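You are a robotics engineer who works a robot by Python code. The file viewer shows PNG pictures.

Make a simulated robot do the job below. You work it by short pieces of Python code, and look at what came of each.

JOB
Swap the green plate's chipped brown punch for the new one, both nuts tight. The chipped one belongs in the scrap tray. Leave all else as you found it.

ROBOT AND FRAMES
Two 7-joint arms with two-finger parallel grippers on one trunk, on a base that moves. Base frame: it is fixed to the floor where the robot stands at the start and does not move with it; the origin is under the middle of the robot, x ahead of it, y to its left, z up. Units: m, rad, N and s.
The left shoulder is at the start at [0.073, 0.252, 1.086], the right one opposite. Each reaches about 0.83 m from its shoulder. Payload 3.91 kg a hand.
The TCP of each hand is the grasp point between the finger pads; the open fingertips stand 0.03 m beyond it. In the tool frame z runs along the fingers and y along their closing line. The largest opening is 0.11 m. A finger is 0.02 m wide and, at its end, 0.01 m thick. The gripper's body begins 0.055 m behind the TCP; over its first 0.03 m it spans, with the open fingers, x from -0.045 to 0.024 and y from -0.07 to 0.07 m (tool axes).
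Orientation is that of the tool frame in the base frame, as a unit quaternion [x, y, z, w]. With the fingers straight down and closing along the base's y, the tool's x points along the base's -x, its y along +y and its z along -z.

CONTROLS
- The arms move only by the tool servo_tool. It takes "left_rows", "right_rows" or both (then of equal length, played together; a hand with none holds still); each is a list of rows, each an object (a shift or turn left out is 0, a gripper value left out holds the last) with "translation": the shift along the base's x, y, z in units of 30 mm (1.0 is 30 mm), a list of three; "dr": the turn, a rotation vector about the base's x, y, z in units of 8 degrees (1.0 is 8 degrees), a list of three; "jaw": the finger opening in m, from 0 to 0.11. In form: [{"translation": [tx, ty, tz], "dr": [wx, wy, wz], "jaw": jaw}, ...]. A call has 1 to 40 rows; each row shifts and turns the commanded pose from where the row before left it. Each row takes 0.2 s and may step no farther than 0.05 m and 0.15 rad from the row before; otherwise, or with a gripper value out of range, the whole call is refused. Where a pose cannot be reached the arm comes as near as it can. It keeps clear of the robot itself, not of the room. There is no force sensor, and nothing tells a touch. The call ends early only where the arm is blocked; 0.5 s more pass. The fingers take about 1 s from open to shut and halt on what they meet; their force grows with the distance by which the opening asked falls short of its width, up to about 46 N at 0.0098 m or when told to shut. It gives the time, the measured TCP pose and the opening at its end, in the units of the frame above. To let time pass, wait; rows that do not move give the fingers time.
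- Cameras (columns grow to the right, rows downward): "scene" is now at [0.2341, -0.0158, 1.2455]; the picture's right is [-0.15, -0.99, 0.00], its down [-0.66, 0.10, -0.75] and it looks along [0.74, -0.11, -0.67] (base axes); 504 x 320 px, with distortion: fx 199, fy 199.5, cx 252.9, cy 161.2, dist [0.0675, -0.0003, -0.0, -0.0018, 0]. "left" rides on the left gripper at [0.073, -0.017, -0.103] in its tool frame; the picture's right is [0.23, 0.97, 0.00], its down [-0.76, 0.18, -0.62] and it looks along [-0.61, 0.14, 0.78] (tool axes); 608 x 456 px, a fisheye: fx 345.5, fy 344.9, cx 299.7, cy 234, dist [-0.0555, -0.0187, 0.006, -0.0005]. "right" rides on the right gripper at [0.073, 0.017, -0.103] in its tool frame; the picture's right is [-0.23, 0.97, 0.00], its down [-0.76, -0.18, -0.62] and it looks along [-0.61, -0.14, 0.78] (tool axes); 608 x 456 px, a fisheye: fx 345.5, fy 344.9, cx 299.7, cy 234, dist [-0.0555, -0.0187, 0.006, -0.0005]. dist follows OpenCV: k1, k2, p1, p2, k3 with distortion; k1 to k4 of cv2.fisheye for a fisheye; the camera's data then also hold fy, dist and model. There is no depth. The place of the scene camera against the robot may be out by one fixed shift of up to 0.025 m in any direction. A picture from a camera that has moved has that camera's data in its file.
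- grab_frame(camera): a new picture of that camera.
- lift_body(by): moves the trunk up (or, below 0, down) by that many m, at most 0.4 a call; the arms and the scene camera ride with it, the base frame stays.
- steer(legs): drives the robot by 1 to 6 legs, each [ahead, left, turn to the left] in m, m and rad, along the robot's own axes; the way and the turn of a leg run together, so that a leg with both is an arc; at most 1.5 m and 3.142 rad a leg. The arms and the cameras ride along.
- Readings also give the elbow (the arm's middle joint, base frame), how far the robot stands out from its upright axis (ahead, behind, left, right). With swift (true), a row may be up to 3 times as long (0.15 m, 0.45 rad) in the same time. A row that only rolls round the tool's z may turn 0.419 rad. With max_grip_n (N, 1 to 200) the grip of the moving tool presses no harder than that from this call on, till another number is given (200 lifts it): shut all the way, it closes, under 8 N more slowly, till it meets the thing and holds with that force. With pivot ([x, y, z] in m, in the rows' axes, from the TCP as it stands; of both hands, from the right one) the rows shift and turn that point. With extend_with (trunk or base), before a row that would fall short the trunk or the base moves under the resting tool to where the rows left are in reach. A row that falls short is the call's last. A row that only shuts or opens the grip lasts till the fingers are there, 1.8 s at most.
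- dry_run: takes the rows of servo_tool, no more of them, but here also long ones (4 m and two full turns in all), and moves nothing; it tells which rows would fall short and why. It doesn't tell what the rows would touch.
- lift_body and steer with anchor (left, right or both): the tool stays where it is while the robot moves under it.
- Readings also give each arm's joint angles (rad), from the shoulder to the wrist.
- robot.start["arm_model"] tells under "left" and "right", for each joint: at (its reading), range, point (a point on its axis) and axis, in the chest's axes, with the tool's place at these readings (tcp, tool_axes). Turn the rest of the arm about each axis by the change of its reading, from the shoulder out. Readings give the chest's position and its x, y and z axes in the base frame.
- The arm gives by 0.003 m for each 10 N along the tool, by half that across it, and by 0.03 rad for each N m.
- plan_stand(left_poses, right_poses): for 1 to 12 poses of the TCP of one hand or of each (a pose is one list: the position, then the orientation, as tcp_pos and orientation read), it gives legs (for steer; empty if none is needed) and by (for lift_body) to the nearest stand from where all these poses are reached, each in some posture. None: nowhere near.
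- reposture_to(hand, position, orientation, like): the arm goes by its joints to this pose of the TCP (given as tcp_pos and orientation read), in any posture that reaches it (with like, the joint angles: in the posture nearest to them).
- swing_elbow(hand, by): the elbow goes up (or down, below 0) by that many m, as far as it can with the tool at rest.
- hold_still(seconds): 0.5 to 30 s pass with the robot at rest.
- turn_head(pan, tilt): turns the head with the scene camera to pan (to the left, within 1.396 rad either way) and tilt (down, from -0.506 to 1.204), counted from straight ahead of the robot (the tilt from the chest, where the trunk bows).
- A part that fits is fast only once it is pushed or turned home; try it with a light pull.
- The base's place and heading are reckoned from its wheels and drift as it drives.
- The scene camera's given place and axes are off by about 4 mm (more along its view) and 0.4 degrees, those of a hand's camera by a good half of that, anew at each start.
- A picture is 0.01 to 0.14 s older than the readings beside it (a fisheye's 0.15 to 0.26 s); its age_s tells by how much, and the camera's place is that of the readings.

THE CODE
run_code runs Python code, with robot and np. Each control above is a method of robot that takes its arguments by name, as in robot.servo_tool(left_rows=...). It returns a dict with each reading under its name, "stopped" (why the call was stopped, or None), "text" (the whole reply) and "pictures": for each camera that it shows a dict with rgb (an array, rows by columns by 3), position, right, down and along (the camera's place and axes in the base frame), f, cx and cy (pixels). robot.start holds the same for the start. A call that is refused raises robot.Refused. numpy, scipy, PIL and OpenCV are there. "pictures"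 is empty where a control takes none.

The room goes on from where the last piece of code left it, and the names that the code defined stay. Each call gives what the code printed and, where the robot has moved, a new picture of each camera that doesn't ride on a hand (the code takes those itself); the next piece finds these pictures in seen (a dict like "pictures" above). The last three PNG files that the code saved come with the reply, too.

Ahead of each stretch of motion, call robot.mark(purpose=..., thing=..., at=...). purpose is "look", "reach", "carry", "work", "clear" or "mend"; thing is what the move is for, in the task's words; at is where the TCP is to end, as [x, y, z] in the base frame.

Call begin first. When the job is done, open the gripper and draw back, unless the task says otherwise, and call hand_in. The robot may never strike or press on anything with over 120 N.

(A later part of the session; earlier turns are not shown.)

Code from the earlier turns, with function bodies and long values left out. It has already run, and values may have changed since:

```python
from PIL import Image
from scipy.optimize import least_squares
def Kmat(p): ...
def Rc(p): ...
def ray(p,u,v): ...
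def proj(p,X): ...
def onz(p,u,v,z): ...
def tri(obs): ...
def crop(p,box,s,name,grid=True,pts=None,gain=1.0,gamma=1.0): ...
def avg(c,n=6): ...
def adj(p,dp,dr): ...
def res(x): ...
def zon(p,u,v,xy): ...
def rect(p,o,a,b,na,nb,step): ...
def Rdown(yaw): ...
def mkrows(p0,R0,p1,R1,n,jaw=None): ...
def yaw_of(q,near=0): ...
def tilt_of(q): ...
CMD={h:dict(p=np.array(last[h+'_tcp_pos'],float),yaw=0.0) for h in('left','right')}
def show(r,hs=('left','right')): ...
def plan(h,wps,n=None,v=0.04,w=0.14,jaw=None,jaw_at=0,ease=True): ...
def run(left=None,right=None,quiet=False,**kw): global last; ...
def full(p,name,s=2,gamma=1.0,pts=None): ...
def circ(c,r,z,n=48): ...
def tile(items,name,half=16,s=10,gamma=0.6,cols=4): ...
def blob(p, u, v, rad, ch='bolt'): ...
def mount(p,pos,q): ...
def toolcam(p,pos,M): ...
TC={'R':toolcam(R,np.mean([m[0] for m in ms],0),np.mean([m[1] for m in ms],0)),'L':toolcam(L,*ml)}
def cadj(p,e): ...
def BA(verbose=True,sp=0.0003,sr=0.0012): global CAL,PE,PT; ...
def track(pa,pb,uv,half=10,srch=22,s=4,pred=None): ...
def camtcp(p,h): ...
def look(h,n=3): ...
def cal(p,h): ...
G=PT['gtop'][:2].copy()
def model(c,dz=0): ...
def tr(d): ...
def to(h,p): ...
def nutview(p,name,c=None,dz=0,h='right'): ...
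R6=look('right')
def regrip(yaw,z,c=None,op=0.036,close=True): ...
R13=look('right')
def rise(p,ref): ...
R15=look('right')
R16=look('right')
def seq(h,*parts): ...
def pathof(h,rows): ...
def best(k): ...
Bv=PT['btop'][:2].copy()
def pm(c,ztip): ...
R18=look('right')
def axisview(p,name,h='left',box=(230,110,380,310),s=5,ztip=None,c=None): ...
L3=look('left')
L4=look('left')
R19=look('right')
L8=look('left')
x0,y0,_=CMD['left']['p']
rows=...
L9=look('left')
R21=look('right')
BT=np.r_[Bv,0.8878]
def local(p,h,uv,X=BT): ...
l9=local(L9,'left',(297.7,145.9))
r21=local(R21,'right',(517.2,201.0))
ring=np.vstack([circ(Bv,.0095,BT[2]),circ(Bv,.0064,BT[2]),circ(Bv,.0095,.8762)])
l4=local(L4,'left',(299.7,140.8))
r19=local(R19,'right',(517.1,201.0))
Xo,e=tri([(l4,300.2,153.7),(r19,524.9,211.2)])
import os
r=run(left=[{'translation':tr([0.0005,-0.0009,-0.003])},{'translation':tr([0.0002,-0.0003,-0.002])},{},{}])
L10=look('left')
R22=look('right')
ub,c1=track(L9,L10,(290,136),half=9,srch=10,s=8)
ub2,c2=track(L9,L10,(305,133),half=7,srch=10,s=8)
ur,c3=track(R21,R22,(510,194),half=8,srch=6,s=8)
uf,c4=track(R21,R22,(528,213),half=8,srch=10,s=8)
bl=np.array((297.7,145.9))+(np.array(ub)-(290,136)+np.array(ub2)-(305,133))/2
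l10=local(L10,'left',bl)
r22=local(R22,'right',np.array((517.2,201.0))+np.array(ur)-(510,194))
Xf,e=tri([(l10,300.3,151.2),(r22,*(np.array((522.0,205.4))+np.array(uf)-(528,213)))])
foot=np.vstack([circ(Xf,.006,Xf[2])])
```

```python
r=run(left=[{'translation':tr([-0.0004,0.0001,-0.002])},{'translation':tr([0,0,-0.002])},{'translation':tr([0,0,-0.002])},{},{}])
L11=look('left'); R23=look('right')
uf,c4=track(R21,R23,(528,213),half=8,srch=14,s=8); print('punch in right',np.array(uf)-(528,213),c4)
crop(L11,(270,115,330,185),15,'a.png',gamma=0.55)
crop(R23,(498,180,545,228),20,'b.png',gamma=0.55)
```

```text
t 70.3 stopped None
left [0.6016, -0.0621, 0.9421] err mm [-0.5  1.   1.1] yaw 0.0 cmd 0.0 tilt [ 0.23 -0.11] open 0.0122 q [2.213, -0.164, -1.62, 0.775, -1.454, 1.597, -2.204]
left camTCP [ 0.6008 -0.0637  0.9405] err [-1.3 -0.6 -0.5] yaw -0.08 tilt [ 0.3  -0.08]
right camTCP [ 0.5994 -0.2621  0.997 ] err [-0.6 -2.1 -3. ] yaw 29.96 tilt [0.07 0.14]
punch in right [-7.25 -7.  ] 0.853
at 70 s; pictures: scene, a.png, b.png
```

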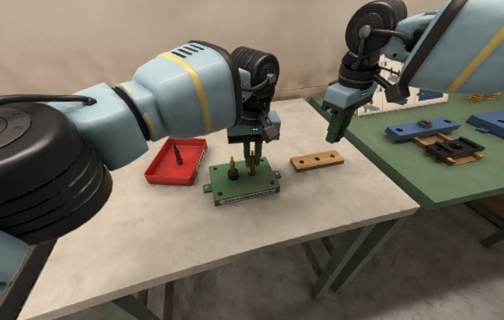

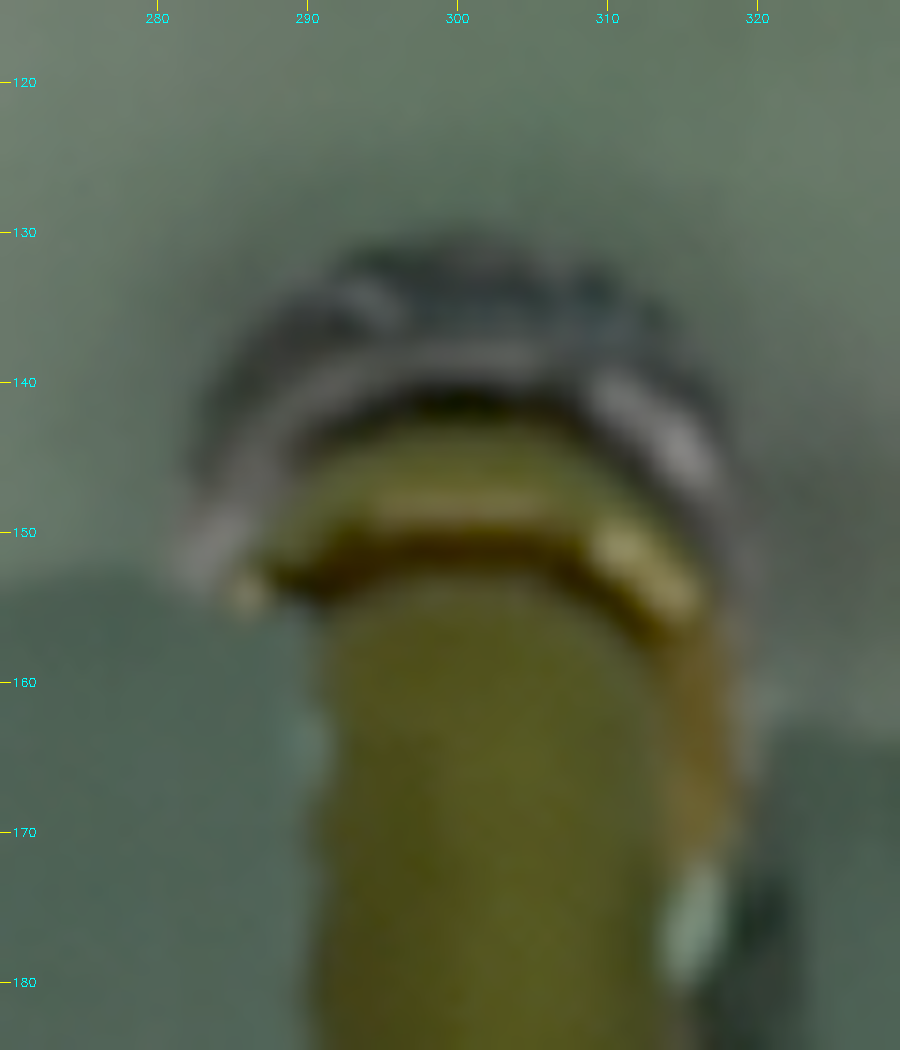

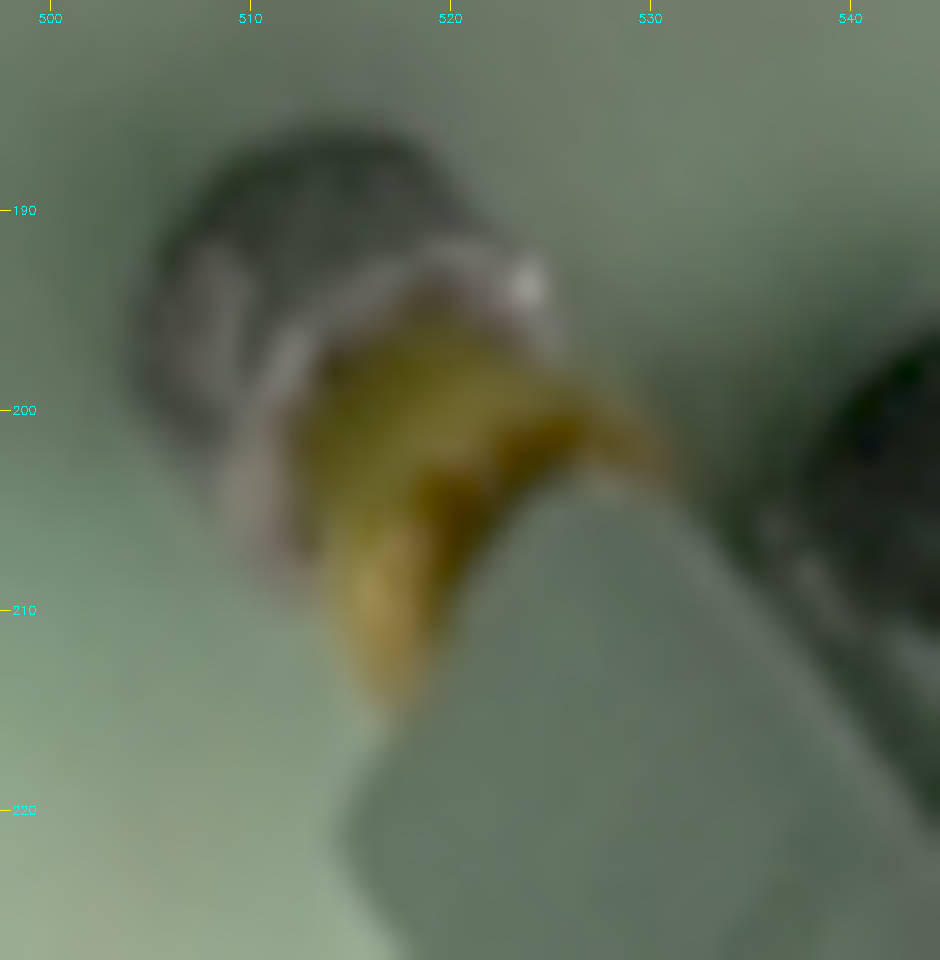

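```python
robot.mark(purpose='work',thing="the new punch, pressed home",at=[0.6015,-0.0625,0.9335])
r=run(left=[{'translation':tr([0,0,-0.0035])}]*3+[{},{}])
L12=look('left'); R24=look('right')
def side(items,name):
    ims=[]
    for p,box,s in items:
        crop(p,box,s,'/tmp/t.png',gamma=0.55); ims.append(np.array(Image.open('/tmp/t.png')))
    Image.fromarray(np.hstack(ims)).save(name)
side([(L12,(270,120,330,250),8),(L3,(270,120,330,250),8)],'a.png')
side([(R24,(498,180,545,228),12),(R18,(498,180,545,228),12)],'b.png')
```

```text
t 71.4 stopped None
left [0.5992, -0.0617, 0.9342] err mm [-2.9  1.4  3.7] yaw 0.11 cmd 0.0 tilt [ 0.34 -0.11] open 0.0122 q [2.203, -0.161, -1.623, 0.78, -1.459, 1.587, -2.203]
left camTCP [ 0.6022 -0.0623  0.9345] err [0.1 0.8 4. ] yaw -0.1 tilt [ 0.39 -0.09]
right camTCP [ 0.5989 -0.2621  0.9972] err [-1.1 -2.1 -2.8] yaw 29.96 tilt [0.09 0.14]
at 71 s; pictures: scene, a.png, t.png, b.png
```

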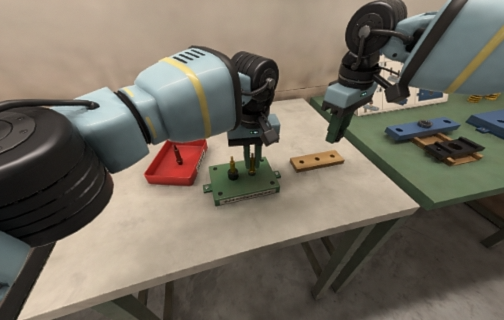

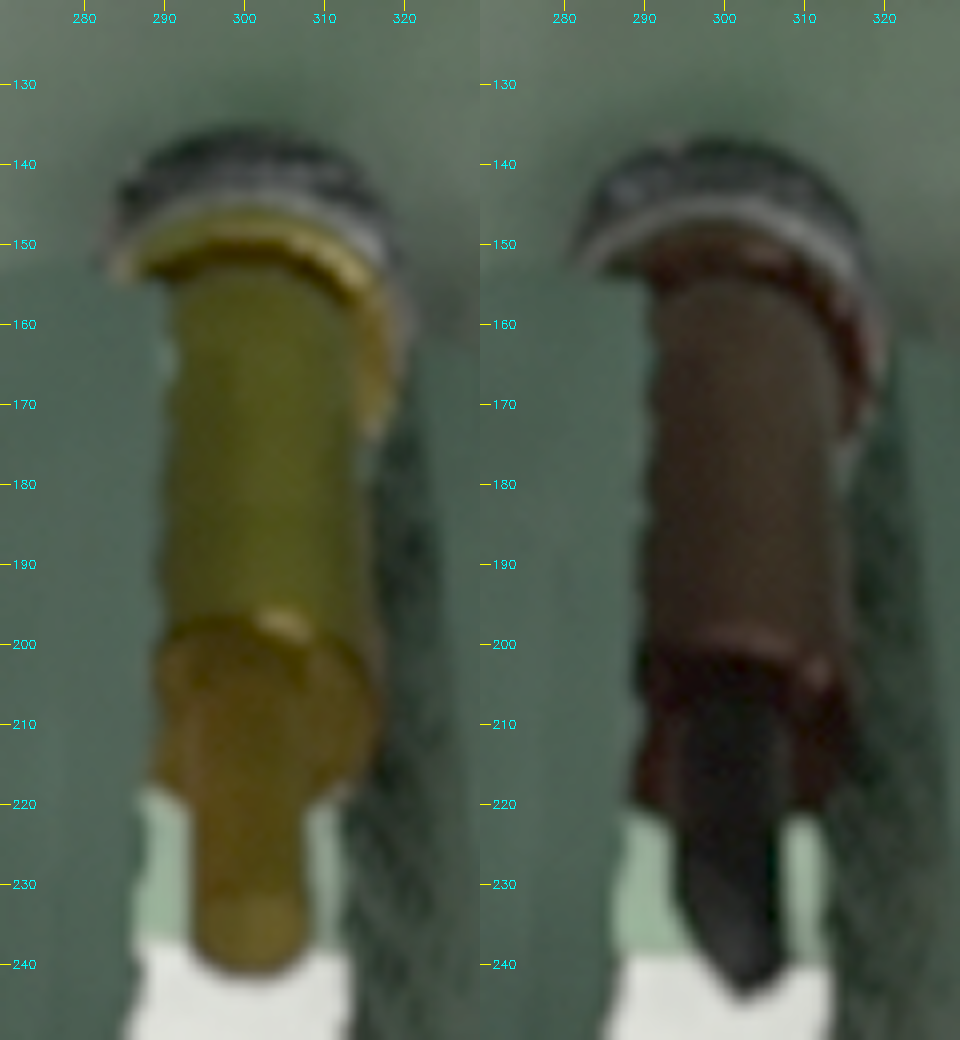

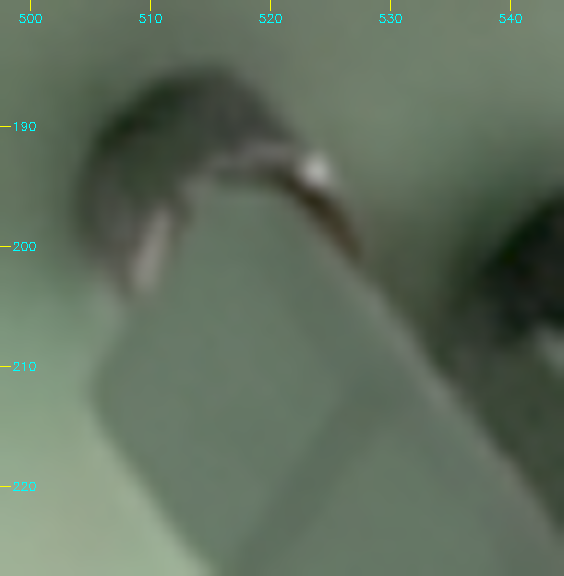

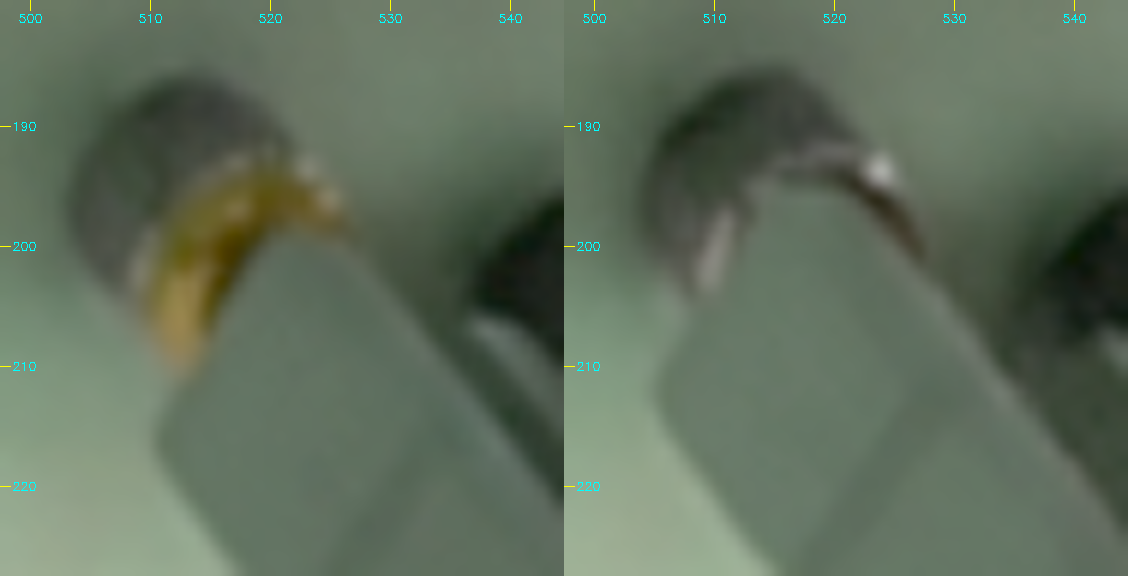

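```python
def camat(h,pos,yaw):
    T=TC[h[0].upper()]; Rt=Rdown(np.radians(yaw)).as_matrix()
    return toolcam(T,np.array(pos)+Rt@T['position'],Rc(T)@Rt.T)
for pos,yaw in(((0.53,0.21,1.02),0),((0.53,0.21,1.02),-15),((0.56,0.21,1.02),-15),((0.56,0.21,1.03),-25),((0.58,0.21,1.01),-20)):
    print(pos,yaw,proj(camat('left',pos,yaw),[[*Bv,0.88],[*Bv,0.90],[*G,0.88],[*G,0.90]]).round(0).tolist())
x0,y0,z0=CMD['left']['p']
```

```text
(0.53, 0.21, 1.02) 0 [[23.0, 149.0], [12.0, 158.0], [54.0, 147.0], [43.0, 157.0]]
(0.53, 0.21, 1.02) -15 [[49.0, 206.0], [40.0, 217.0], [78.0, 198.0], [68.0, 210.0]]
(0.56, 0.21, 1.02) -15 [[39.0, 183.0], [30.0, 193.0], [68.0, 172.0], [58.0, 183.0]]
(0.56, 0.21, 1.03) -25 [[64.0, 212.0], [56.0, 223.0], [91.0, 199.0], [82.0, 210.0]]
(0.58, 0.21, 1.01) -20 [[37.0, 190.0], [27.0, 201.0], [65.0, 177.0], [54.0, 188.0]]
at 71 s; pictures: none, as the robot has not moved
```

```python
robot.mark(purpose='clear',thing="the new punch",at=[0.56,0.21,1.02])
r=run(left=[{'translation':tr([0,0,0.002]),'jaw':0.03},{}],quiet=True)
lr=plan('left',[(x0,y0,0.99,0),(0.595,-0.02,1.015,-2),(0.56,0.21,1.02,-15)],v=0.04)
rr=[{}]*5+seq('right',([(0.6010,-0.10,1.002,30),(0.6012,-0.0620,0.992,30)],dict(v=0.035)),([(0.6012,-0.0620,0.975,30)],dict(n=2,ease=False)))
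n=max(len(rr),len(lr)); rr+=[{}]*(n-len(rr)); lr+=[{}]*(n-len(lr))
pr_,pl_=pathof('right',rr),pathof('left',lr)
print(np.c_[pr_,pl_,np.linalg.norm((pr_-pl_)[:,:2],axis=1)].round(3))
i=np.argmax(np.abs(pl_[:,1]-y0)>0.003); assert pl_[i-1,2]>0.98
robot.mark(purpose='carry',thing="the nut, onto the new punch (the left hand draws back)",at=[*Bv,0.9145])
r=run(left=lr+[{},{}],right=rr+[{},{}],max_grip_n=200)
R25=look('right'); L13=look('left')
axisview(R25,'a.png',h='right',ztip=0.9453,c=Bv,box=(240,95,360,240),s=8); full(L13,'b.png',gamma=0.8)
```

```text
[[ 0.6   -0.26   1.     0.602 -0.063  0.952  0.197]
 [ 0.6   -0.26   1.     0.602 -0.063  0.986  0.197]
 [ 0.6   -0.26   1.     0.598 -0.038  1.011  0.222]
 [ 0.6   -0.26   1.     0.592  0.001  1.016  0.261]
 [ 0.6   -0.26   1.     0.586  0.038  1.018  0.298]
 [ 0.6   -0.245  1.     0.58   0.075  1.019  0.321]
 [ 0.6   -0.213  1.001  0.574  0.114  1.019  0.328]
 [ 0.601 -0.177  1.002  0.568  0.155  1.02   0.334]
 [ 0.601 -0.142  1.002  0.562  0.193  1.02   0.337]
 [ 0.601 -0.107  1.002  0.56   0.21   1.02   0.319]
 [ 0.601 -0.076  0.997  0.56   0.21   1.02   0.289]
 [ 0.601 -0.062  0.992  0.56   0.21   1.02   0.275]
 [ 0.601 -0.062  0.984  0.56   0.21   1.02   0.275]
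 [ 0.601 -0.062  0.975  0.56   0.21   1.02   0.275]]
t 75.3 stopped None
left [0.5579, 0.212, 1.0171] err mm [-2.1  2.  -2.9] yaw -14.82 cmd -15.0 tilt [0.14 0.21] open 0.0301 q [2.356, 0.656, -1.566, 1.543, -1.381, 1.731, -2.499]
right [0.6017, -0.0631, 0.9747] err mm [ 0.5 -1.1 -0.3] yaw 29.91 cmd 30.0 tilt [0.11 0.03] open 0.0257 q [2.299, 0.223, -1.635, 1.178, -1.393, 1.618, -2.712]
right camTCP [ 0.6009 -0.0618  0.9737] err [-0.3  0.2 -1.3] yaw 30.08 tilt [0.02 0.12]
left camTCP [0.5579 0.2108 1.0179] err [-2.1  0.8 -2.1] yaw -14.96 tilt [0.22 0.04]
at 75 s; pictures: scene, a.png, b.png
```

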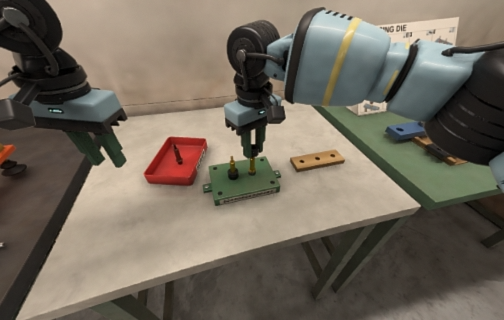

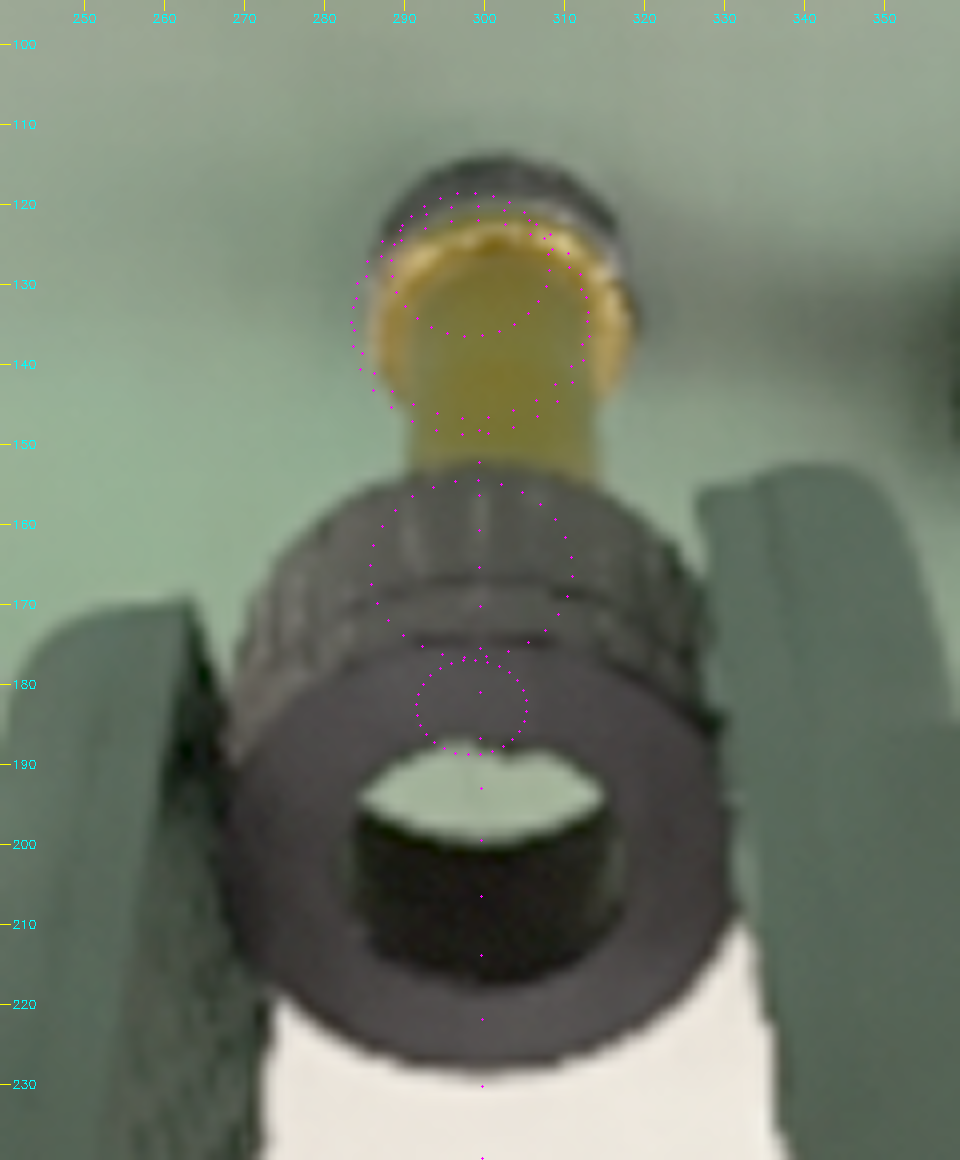

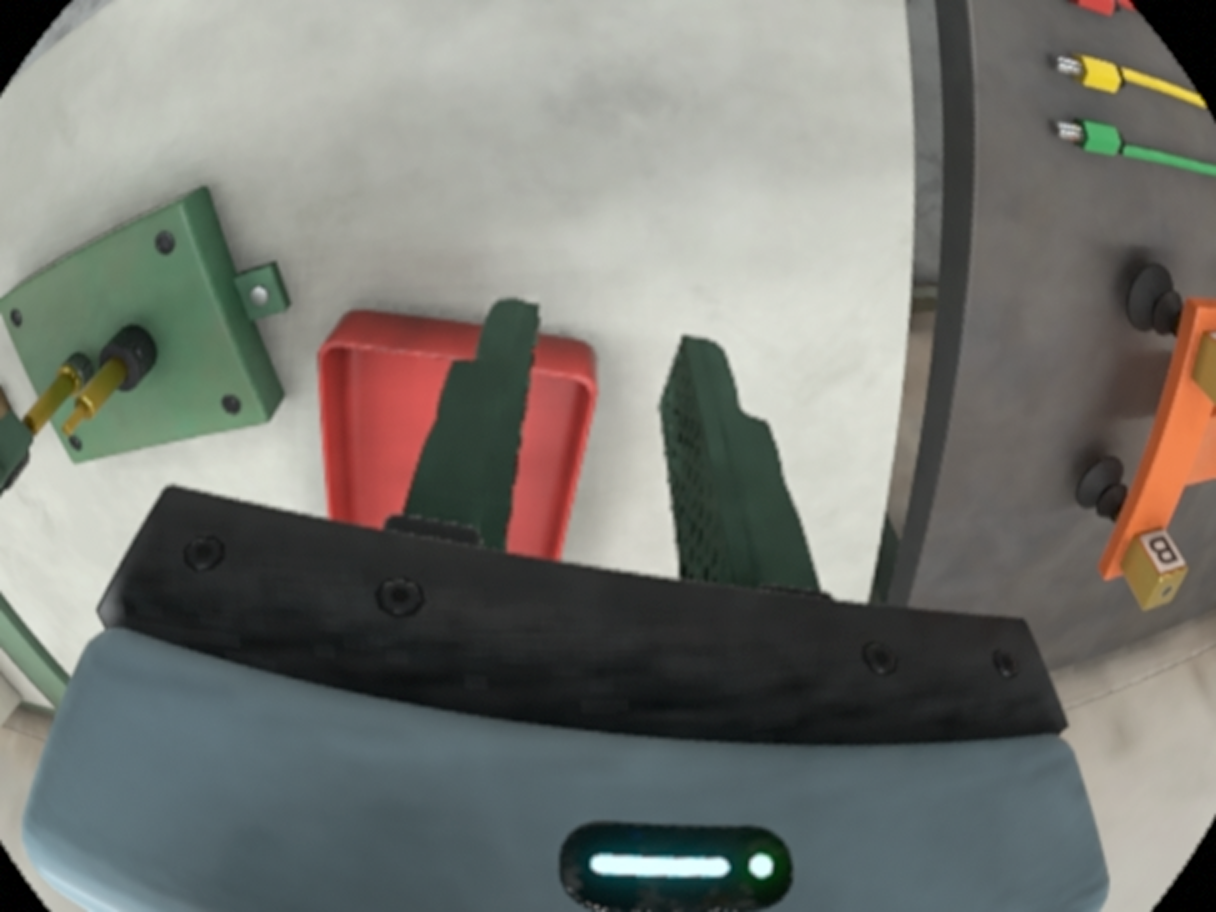

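```python
r=run(right=[{'translation':tr([-0.0001,0.0008,-0.006])},{'translation':tr([0,0.0004,-0.008])},{'translation':tr([0,0,-0.006])},{},{},{}])
R26=look('right'); L14=look('left')
axisview(R26,'a.png',h='right',ztip=0.9453,c=Bv,box=(240,105,360,250),s=8)
crop(R16,(240,105,360,250),8,'b.png',gamma=0.55)
```

```text
t 76.6 stopped None
right [0.6008, -0.0612, 0.9538] err mm [-0.3 -0.4 -1.2] yaw 29.91 cmd 30.0 tilt [0.11 0.03] open 0.0257 q [2.269, 0.223, -1.648, 1.19, -1.414, 1.588, -2.702]
right camTCP [ 0.5998 -0.0613  0.9537] err [-1.3 -0.5 -1.3] yaw 29.99 tilt [-0.02  0.08]
left camTCP [0.5579 0.2108 1.0178] err [-2.1  0.8 -2.2] yaw -14.96 tilt [0.21 0.04]
at 77 s; pictures: scene, a.png, b.png
```

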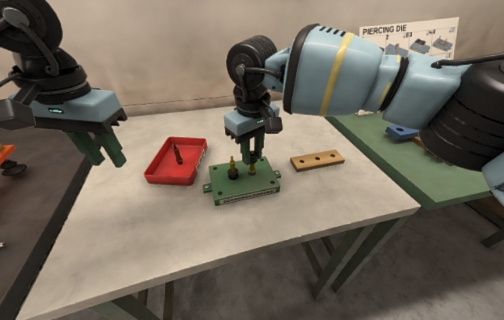

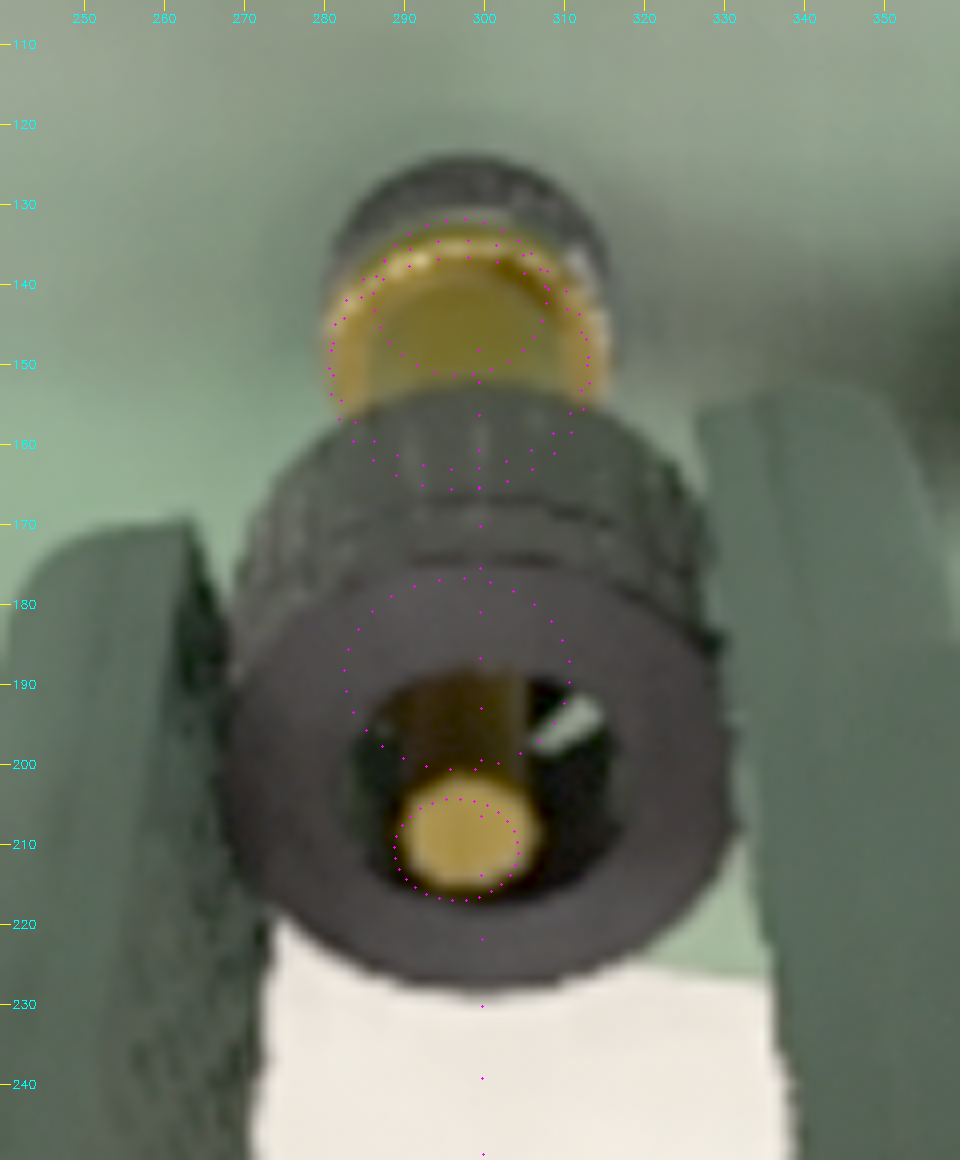

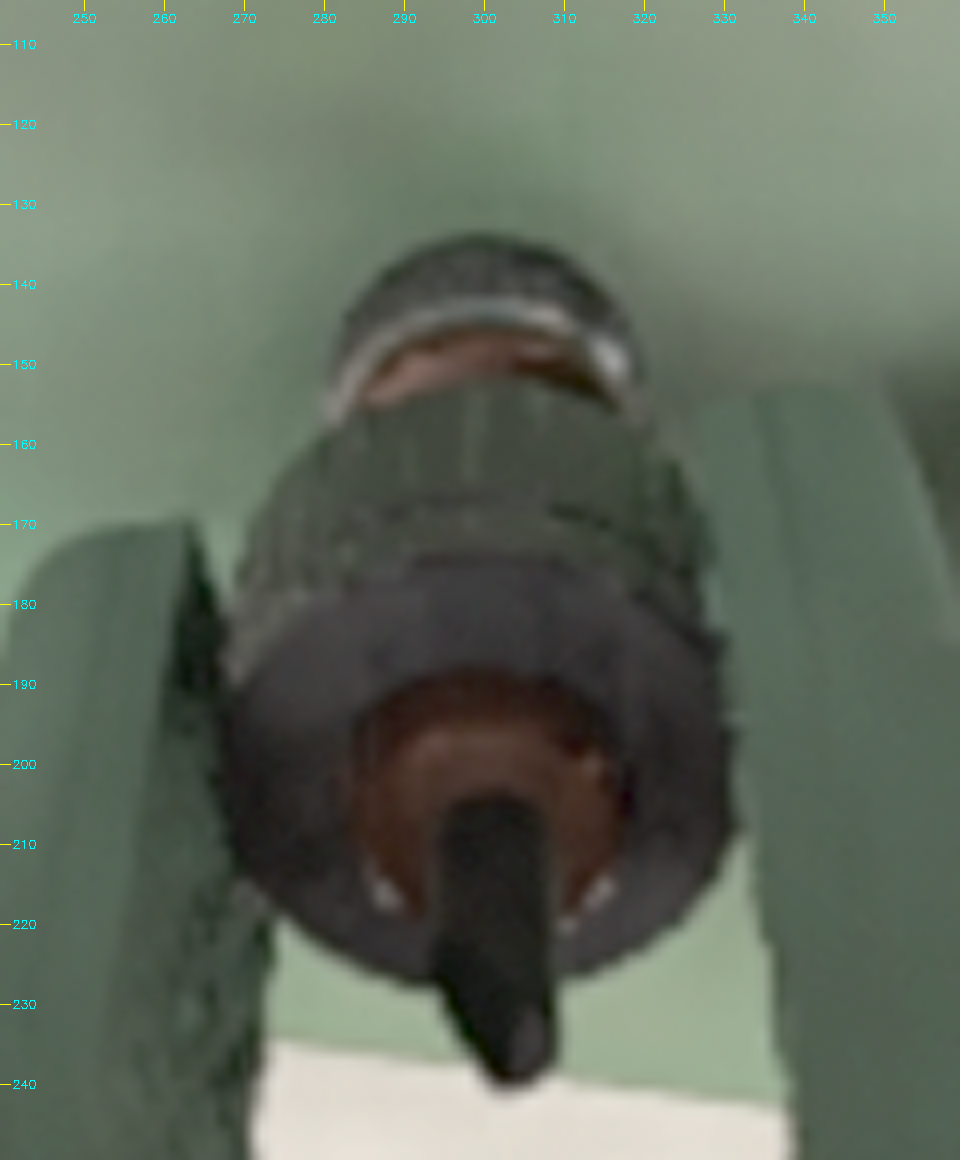

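```python
def pnp(p,h,keys=('nr','fr','nl','fl'),name=None,extra={}):
    q=cal(p,h); obs={}
    for k in keys:
        u,v=proj(q,PT[k])[0]
        if not(14<u<594 and 14<v<280): continue
        rad=int(np.ceil(345*0.0055/np.linalg.norm(PT[k]-q['position'])))+4
        try: obs[k]=blob(p,u,v,rad)
        except Exception as e: pass
    obs.update(extra)
    def f(x):
        qq=adj(q,x[:3],x[3:]); return np.r_[np.concatenate([(proj(qq,PT[k])[0]-obs[k])/0.4 for k in obs]),x[:3]/0.001,x[3:]/0.0012]
    o=least_squares(f,np.zeros(6),x_scale=0.001,loss='soft_l1')
    X=camtcp(adj(p,o.x[:3],o.x[3:]),h)[0]
    print('pnp tcp',X.round(4),'res',{k:(o.fun[2*i:2*i+2]*0.4).round(1).tolist() for i,k in enumerate(obs)})
    if name: tile([(k,p,*uv) for k,uv in obs.items()],name,half=20,s=6)
    return X
pnp(R26,'right',keys=('nr','fr','nl'),name='a.png'); pnp(R16,'right',keys=('nr','fr','nl'),name='b.png'); pnp(R15,'right',keys=('nr','fr','nl'));pnp(R13,'right',keys=('nr','fr','nl'));pnp(R6,'right',keys=('nr','fr','nl'))
full(R26,'c.png',gamma=0.7)
```

```text
pnp tcp [ 0.6004 -0.062   0.9545] res {'nr': [-0.2, -0.3], 'fr': [0.4, 0.9], 'nl': [-0.1, -0.1]}
pnp tcp [ 0.6016 -0.0632  0.9369] res {'nr': [0.0, 0.3], 'fr': [-3.1, -2.4], 'nl': [0.4, 0.2]}
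code10:21: RuntimeWarning: divide by zero encountered in divide
  w=np.clip((bg-g)/(bg-fg)*1.6-0.3,0,1)*(d<=rad)
code10:21: RuntimeWarning: invalid value encountered in divide
  w=np.clip((bg-g)/(bg-fg)*1.6-0.3,0,1)*(d<=rad)
Traceback (most recent call last):
  File "code42", line 18, in <module>
    pnp(R26,'right',keys=('nr','fr','nl'),name='a.png'); pnp(R16,'right',keys=('nr','fr','nl'),name='b.png'); pnp(R15,'right',keys=('nr','fr','nl'));pnp(R13,'right',keys=('nr','fr','nl'));pnp(R6,'right',keys=('nr','fr','nl'))
                                                                                                              ~~~^^^^^^^^^^^^^^^^^^^^^^^^^^^^^^^^^^^
  File "code42", line 13, in pnp
    o=least_squares(f,np.zeros(6),x_scale=0.001,loss='soft_l1')
ValueError: Residuals are not finite in the initial point.
at 77 s; pictures: a.png, b.png
```

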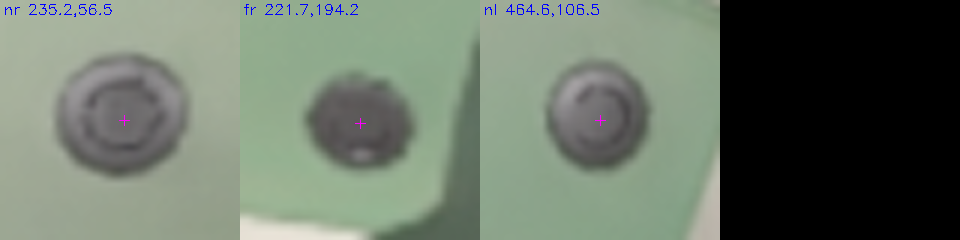

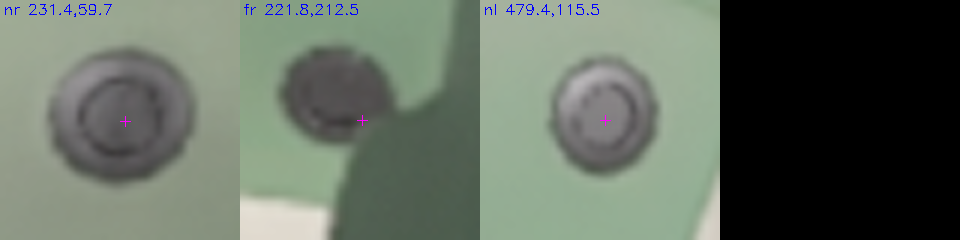

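```python
a=pnp(R26,'right',keys=(),extra={'nr':(234.7,55.6),'fr':(221.7,194.0),'nl':(464.2,105.7)})
b=pnp(R16,'right',keys=(),extra={'nr':(230.8,58.9),'fr':(217.3,208.1),'nl':(479.2,114.8)})
print((a-b)*1000,CMD['right'],Bv)
T_=cadj(TC['R'],CAL['R'])
print('nut top centre in tool',onz(T_,300.3,202.5,0.0145).round(4))
print('tip in tool',onz(T_,298.2,208.5,a[2]-0.9452).round(4))
```

```text
pnp tcp [ 0.6007 -0.0617  0.9548] res {'nr': [-0.0, -0.1], 'fr': [0.0, 0.4], 'nl': [-0.0, -0.1]}
pnp tcp [ 0.602  -0.0625  0.9372] res {'nr': [-0.3, -0.2], 'fr': [0.5, 0.7], 'nl': [-0.1, -0.1]}
[-1.27683684  0.81343592 17.63912105] {'p': array([ 0.6011, -0.0608,  0.955 ]), 'yaw': np.float64(0.5235987755982988)} [ 0.60103841 -0.06221648]
nut top centre in tool [-0.0011  0.      0.0145]
tip in tool [-0.0005 -0.0007  0.0096]
at 77 s; pictures: none, as the robot has not moved
```

```python
r=run(right=[{'translation':tr([0.0003,-0.0008,-0.003])},{'translation':tr([0,0,-0.003])},{'translation':tr([0,0,-0.003])},{'translation':tr([0,0,-0.003])},{},{}])
R27=look('right')
crop(R27,(240,105,360,250),8,'a.png',gamma=0.55)
```

```text
t 77.9 stopped None
right [0.6006, -0.0618, 0.9419] err mm [-0.8 -0.2 -1.1] yaw 29.91 cmd 30.0 tilt [0.08 0.14] open 0.0257 q [2.248, 0.229, -1.655, 1.201, -1.426, 1.569, -2.698]
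right camTCP [ 0.5993 -0.063   0.9404] err [-2.1 -1.4 -2.6] yaw 29.99 tilt [0.04 0.16]
at 78 s; pictures: scene, a.png
```

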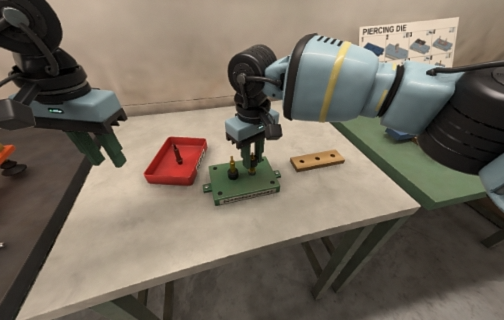

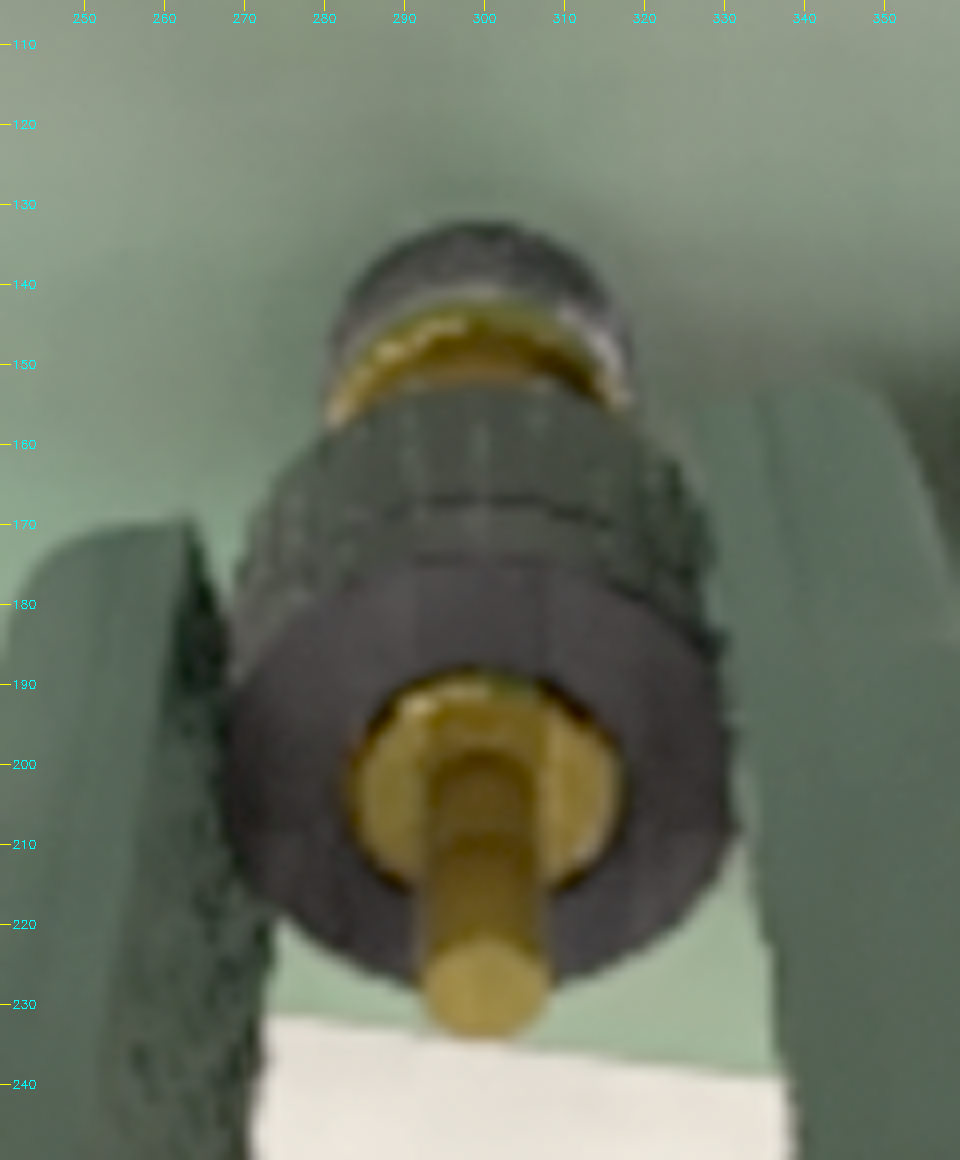

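```python
C=np.array([0.6016,-0.0617])
rows=seq('right',([(*C,0.922,30)],dict(n=3,ease=False)),([(*C,0.9125,30)],dict(n=3,ease=False)))
r=run(right=rows+[{},{}])
R28=look('right'); L15=look('left')
side([(R28,(255,135,345,300),6),(R13,(255,135,345,300),6)],'a.png')
crop(L15,(10,150,100,230),11,'b.png',gamma=0.6)
```

```text
t 79.8 stopped None
right [0.6029, -0.06, 0.9195] err mm [1.3 1.7 7. ] yaw 30.02 cmd 30.0 tilt [0.47 0.01] open 0.0254 q [2.222, 0.223, -1.689, 1.199, -1.44, 1.52, -2.698]
right camTCP [ 0.6014 -0.061   0.9194] err [-0.2  0.7  6.9] yaw 30.0 tilt [0.3 0. ]
left camTCP [0.5571 0.212  1.0177] err [-2.9  2.  -2.3] yaw -14.95 tilt [0.21 0.01]
at 80 s; pictures: scene, t.png, a.png, b.png
```

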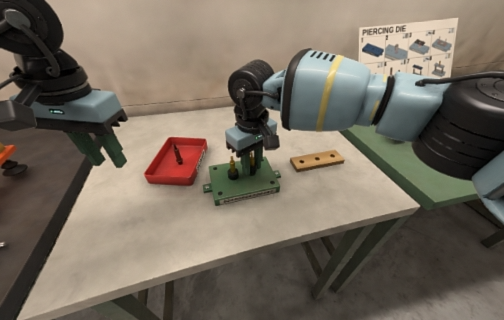

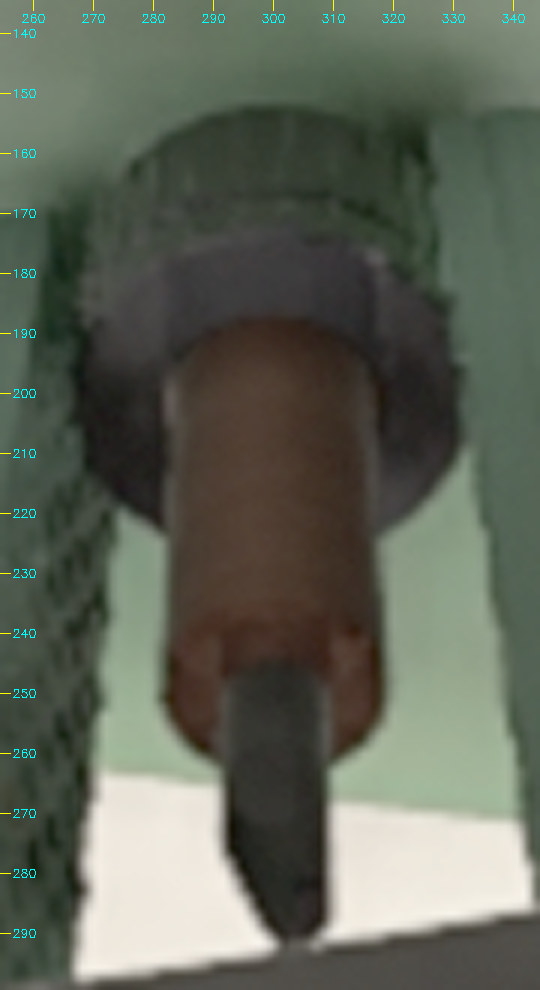

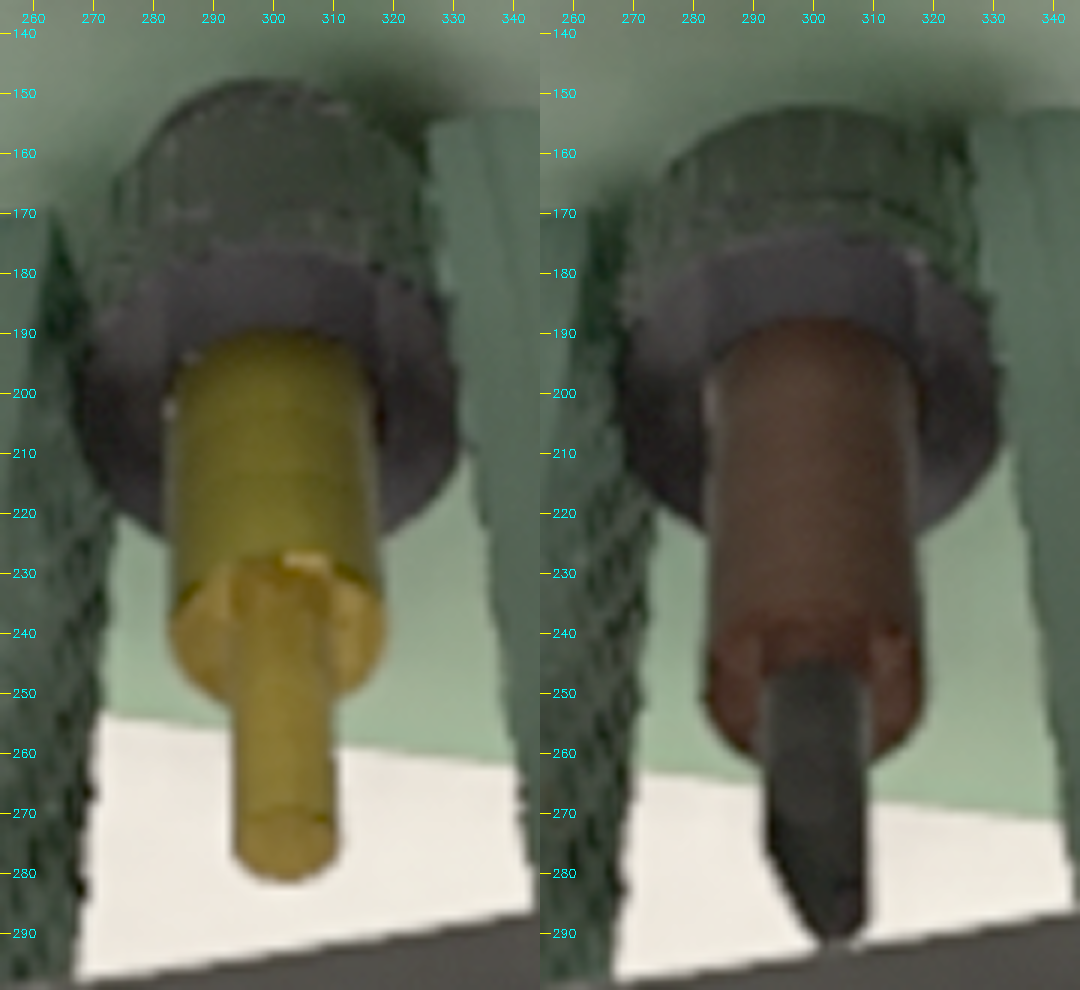

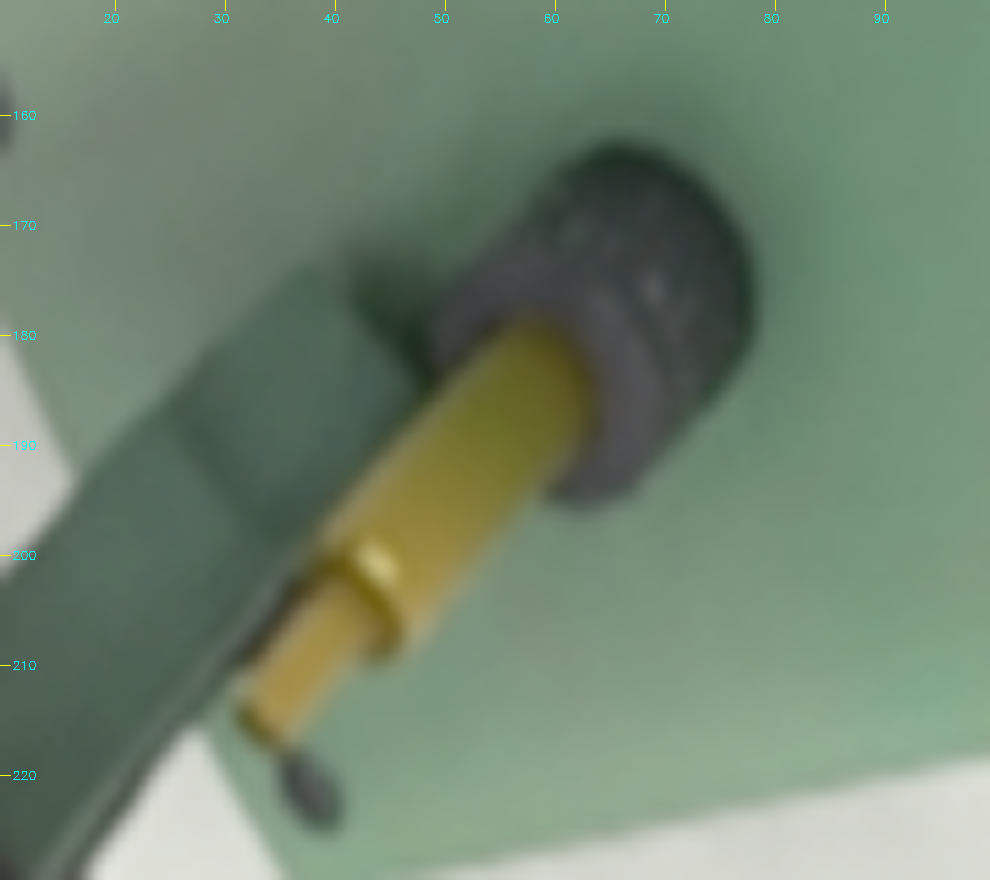

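```python
def tile_pred(p,h,keys,name):
    q=cal(p,h); it=[(k,p,*proj(q,PT[k])[0]) for k in keys]; return it
tile(tile_pred(R28,'right',('nr','fr','nl','gtop'),0)+tile_pred(R15,'right',('nr','fr','nl','gtop'),0)+tile_pred(R13,'right',('nr','fr','nl','gtop'),0),'a.png',half=24,s=6)
R28a=avg('right',8)
def enh(p,box,s,lo,hi):
    x0,y0,x1,y1=box; a=p['rgb'][y0:y1,x0:x1].astype(float); a=np.clip((a-lo)/(hi-lo),0,1)**0.7*255
    q=np.zeros_like(p['rgb']); q[y0:y1,x0:x1]=a; crop(q,box,s,'/tmp/t.png'); im=np.array(Image.open('/tmp/t.png')); os.remove('/tmp/t.png'); return im
Image.fromarray(np.hstack([enh(R28a,(260,135,340,235),9,0,70),enh(R27,(260,135,340,235),9,0,70)])).save('b.png')
Sx=avg('scene'); crop(Sx,(220,140,280,190),16,'c.png',gamma=0.6)
```

```text
at 80 s; pictures: a.png, b.png, c.png
```

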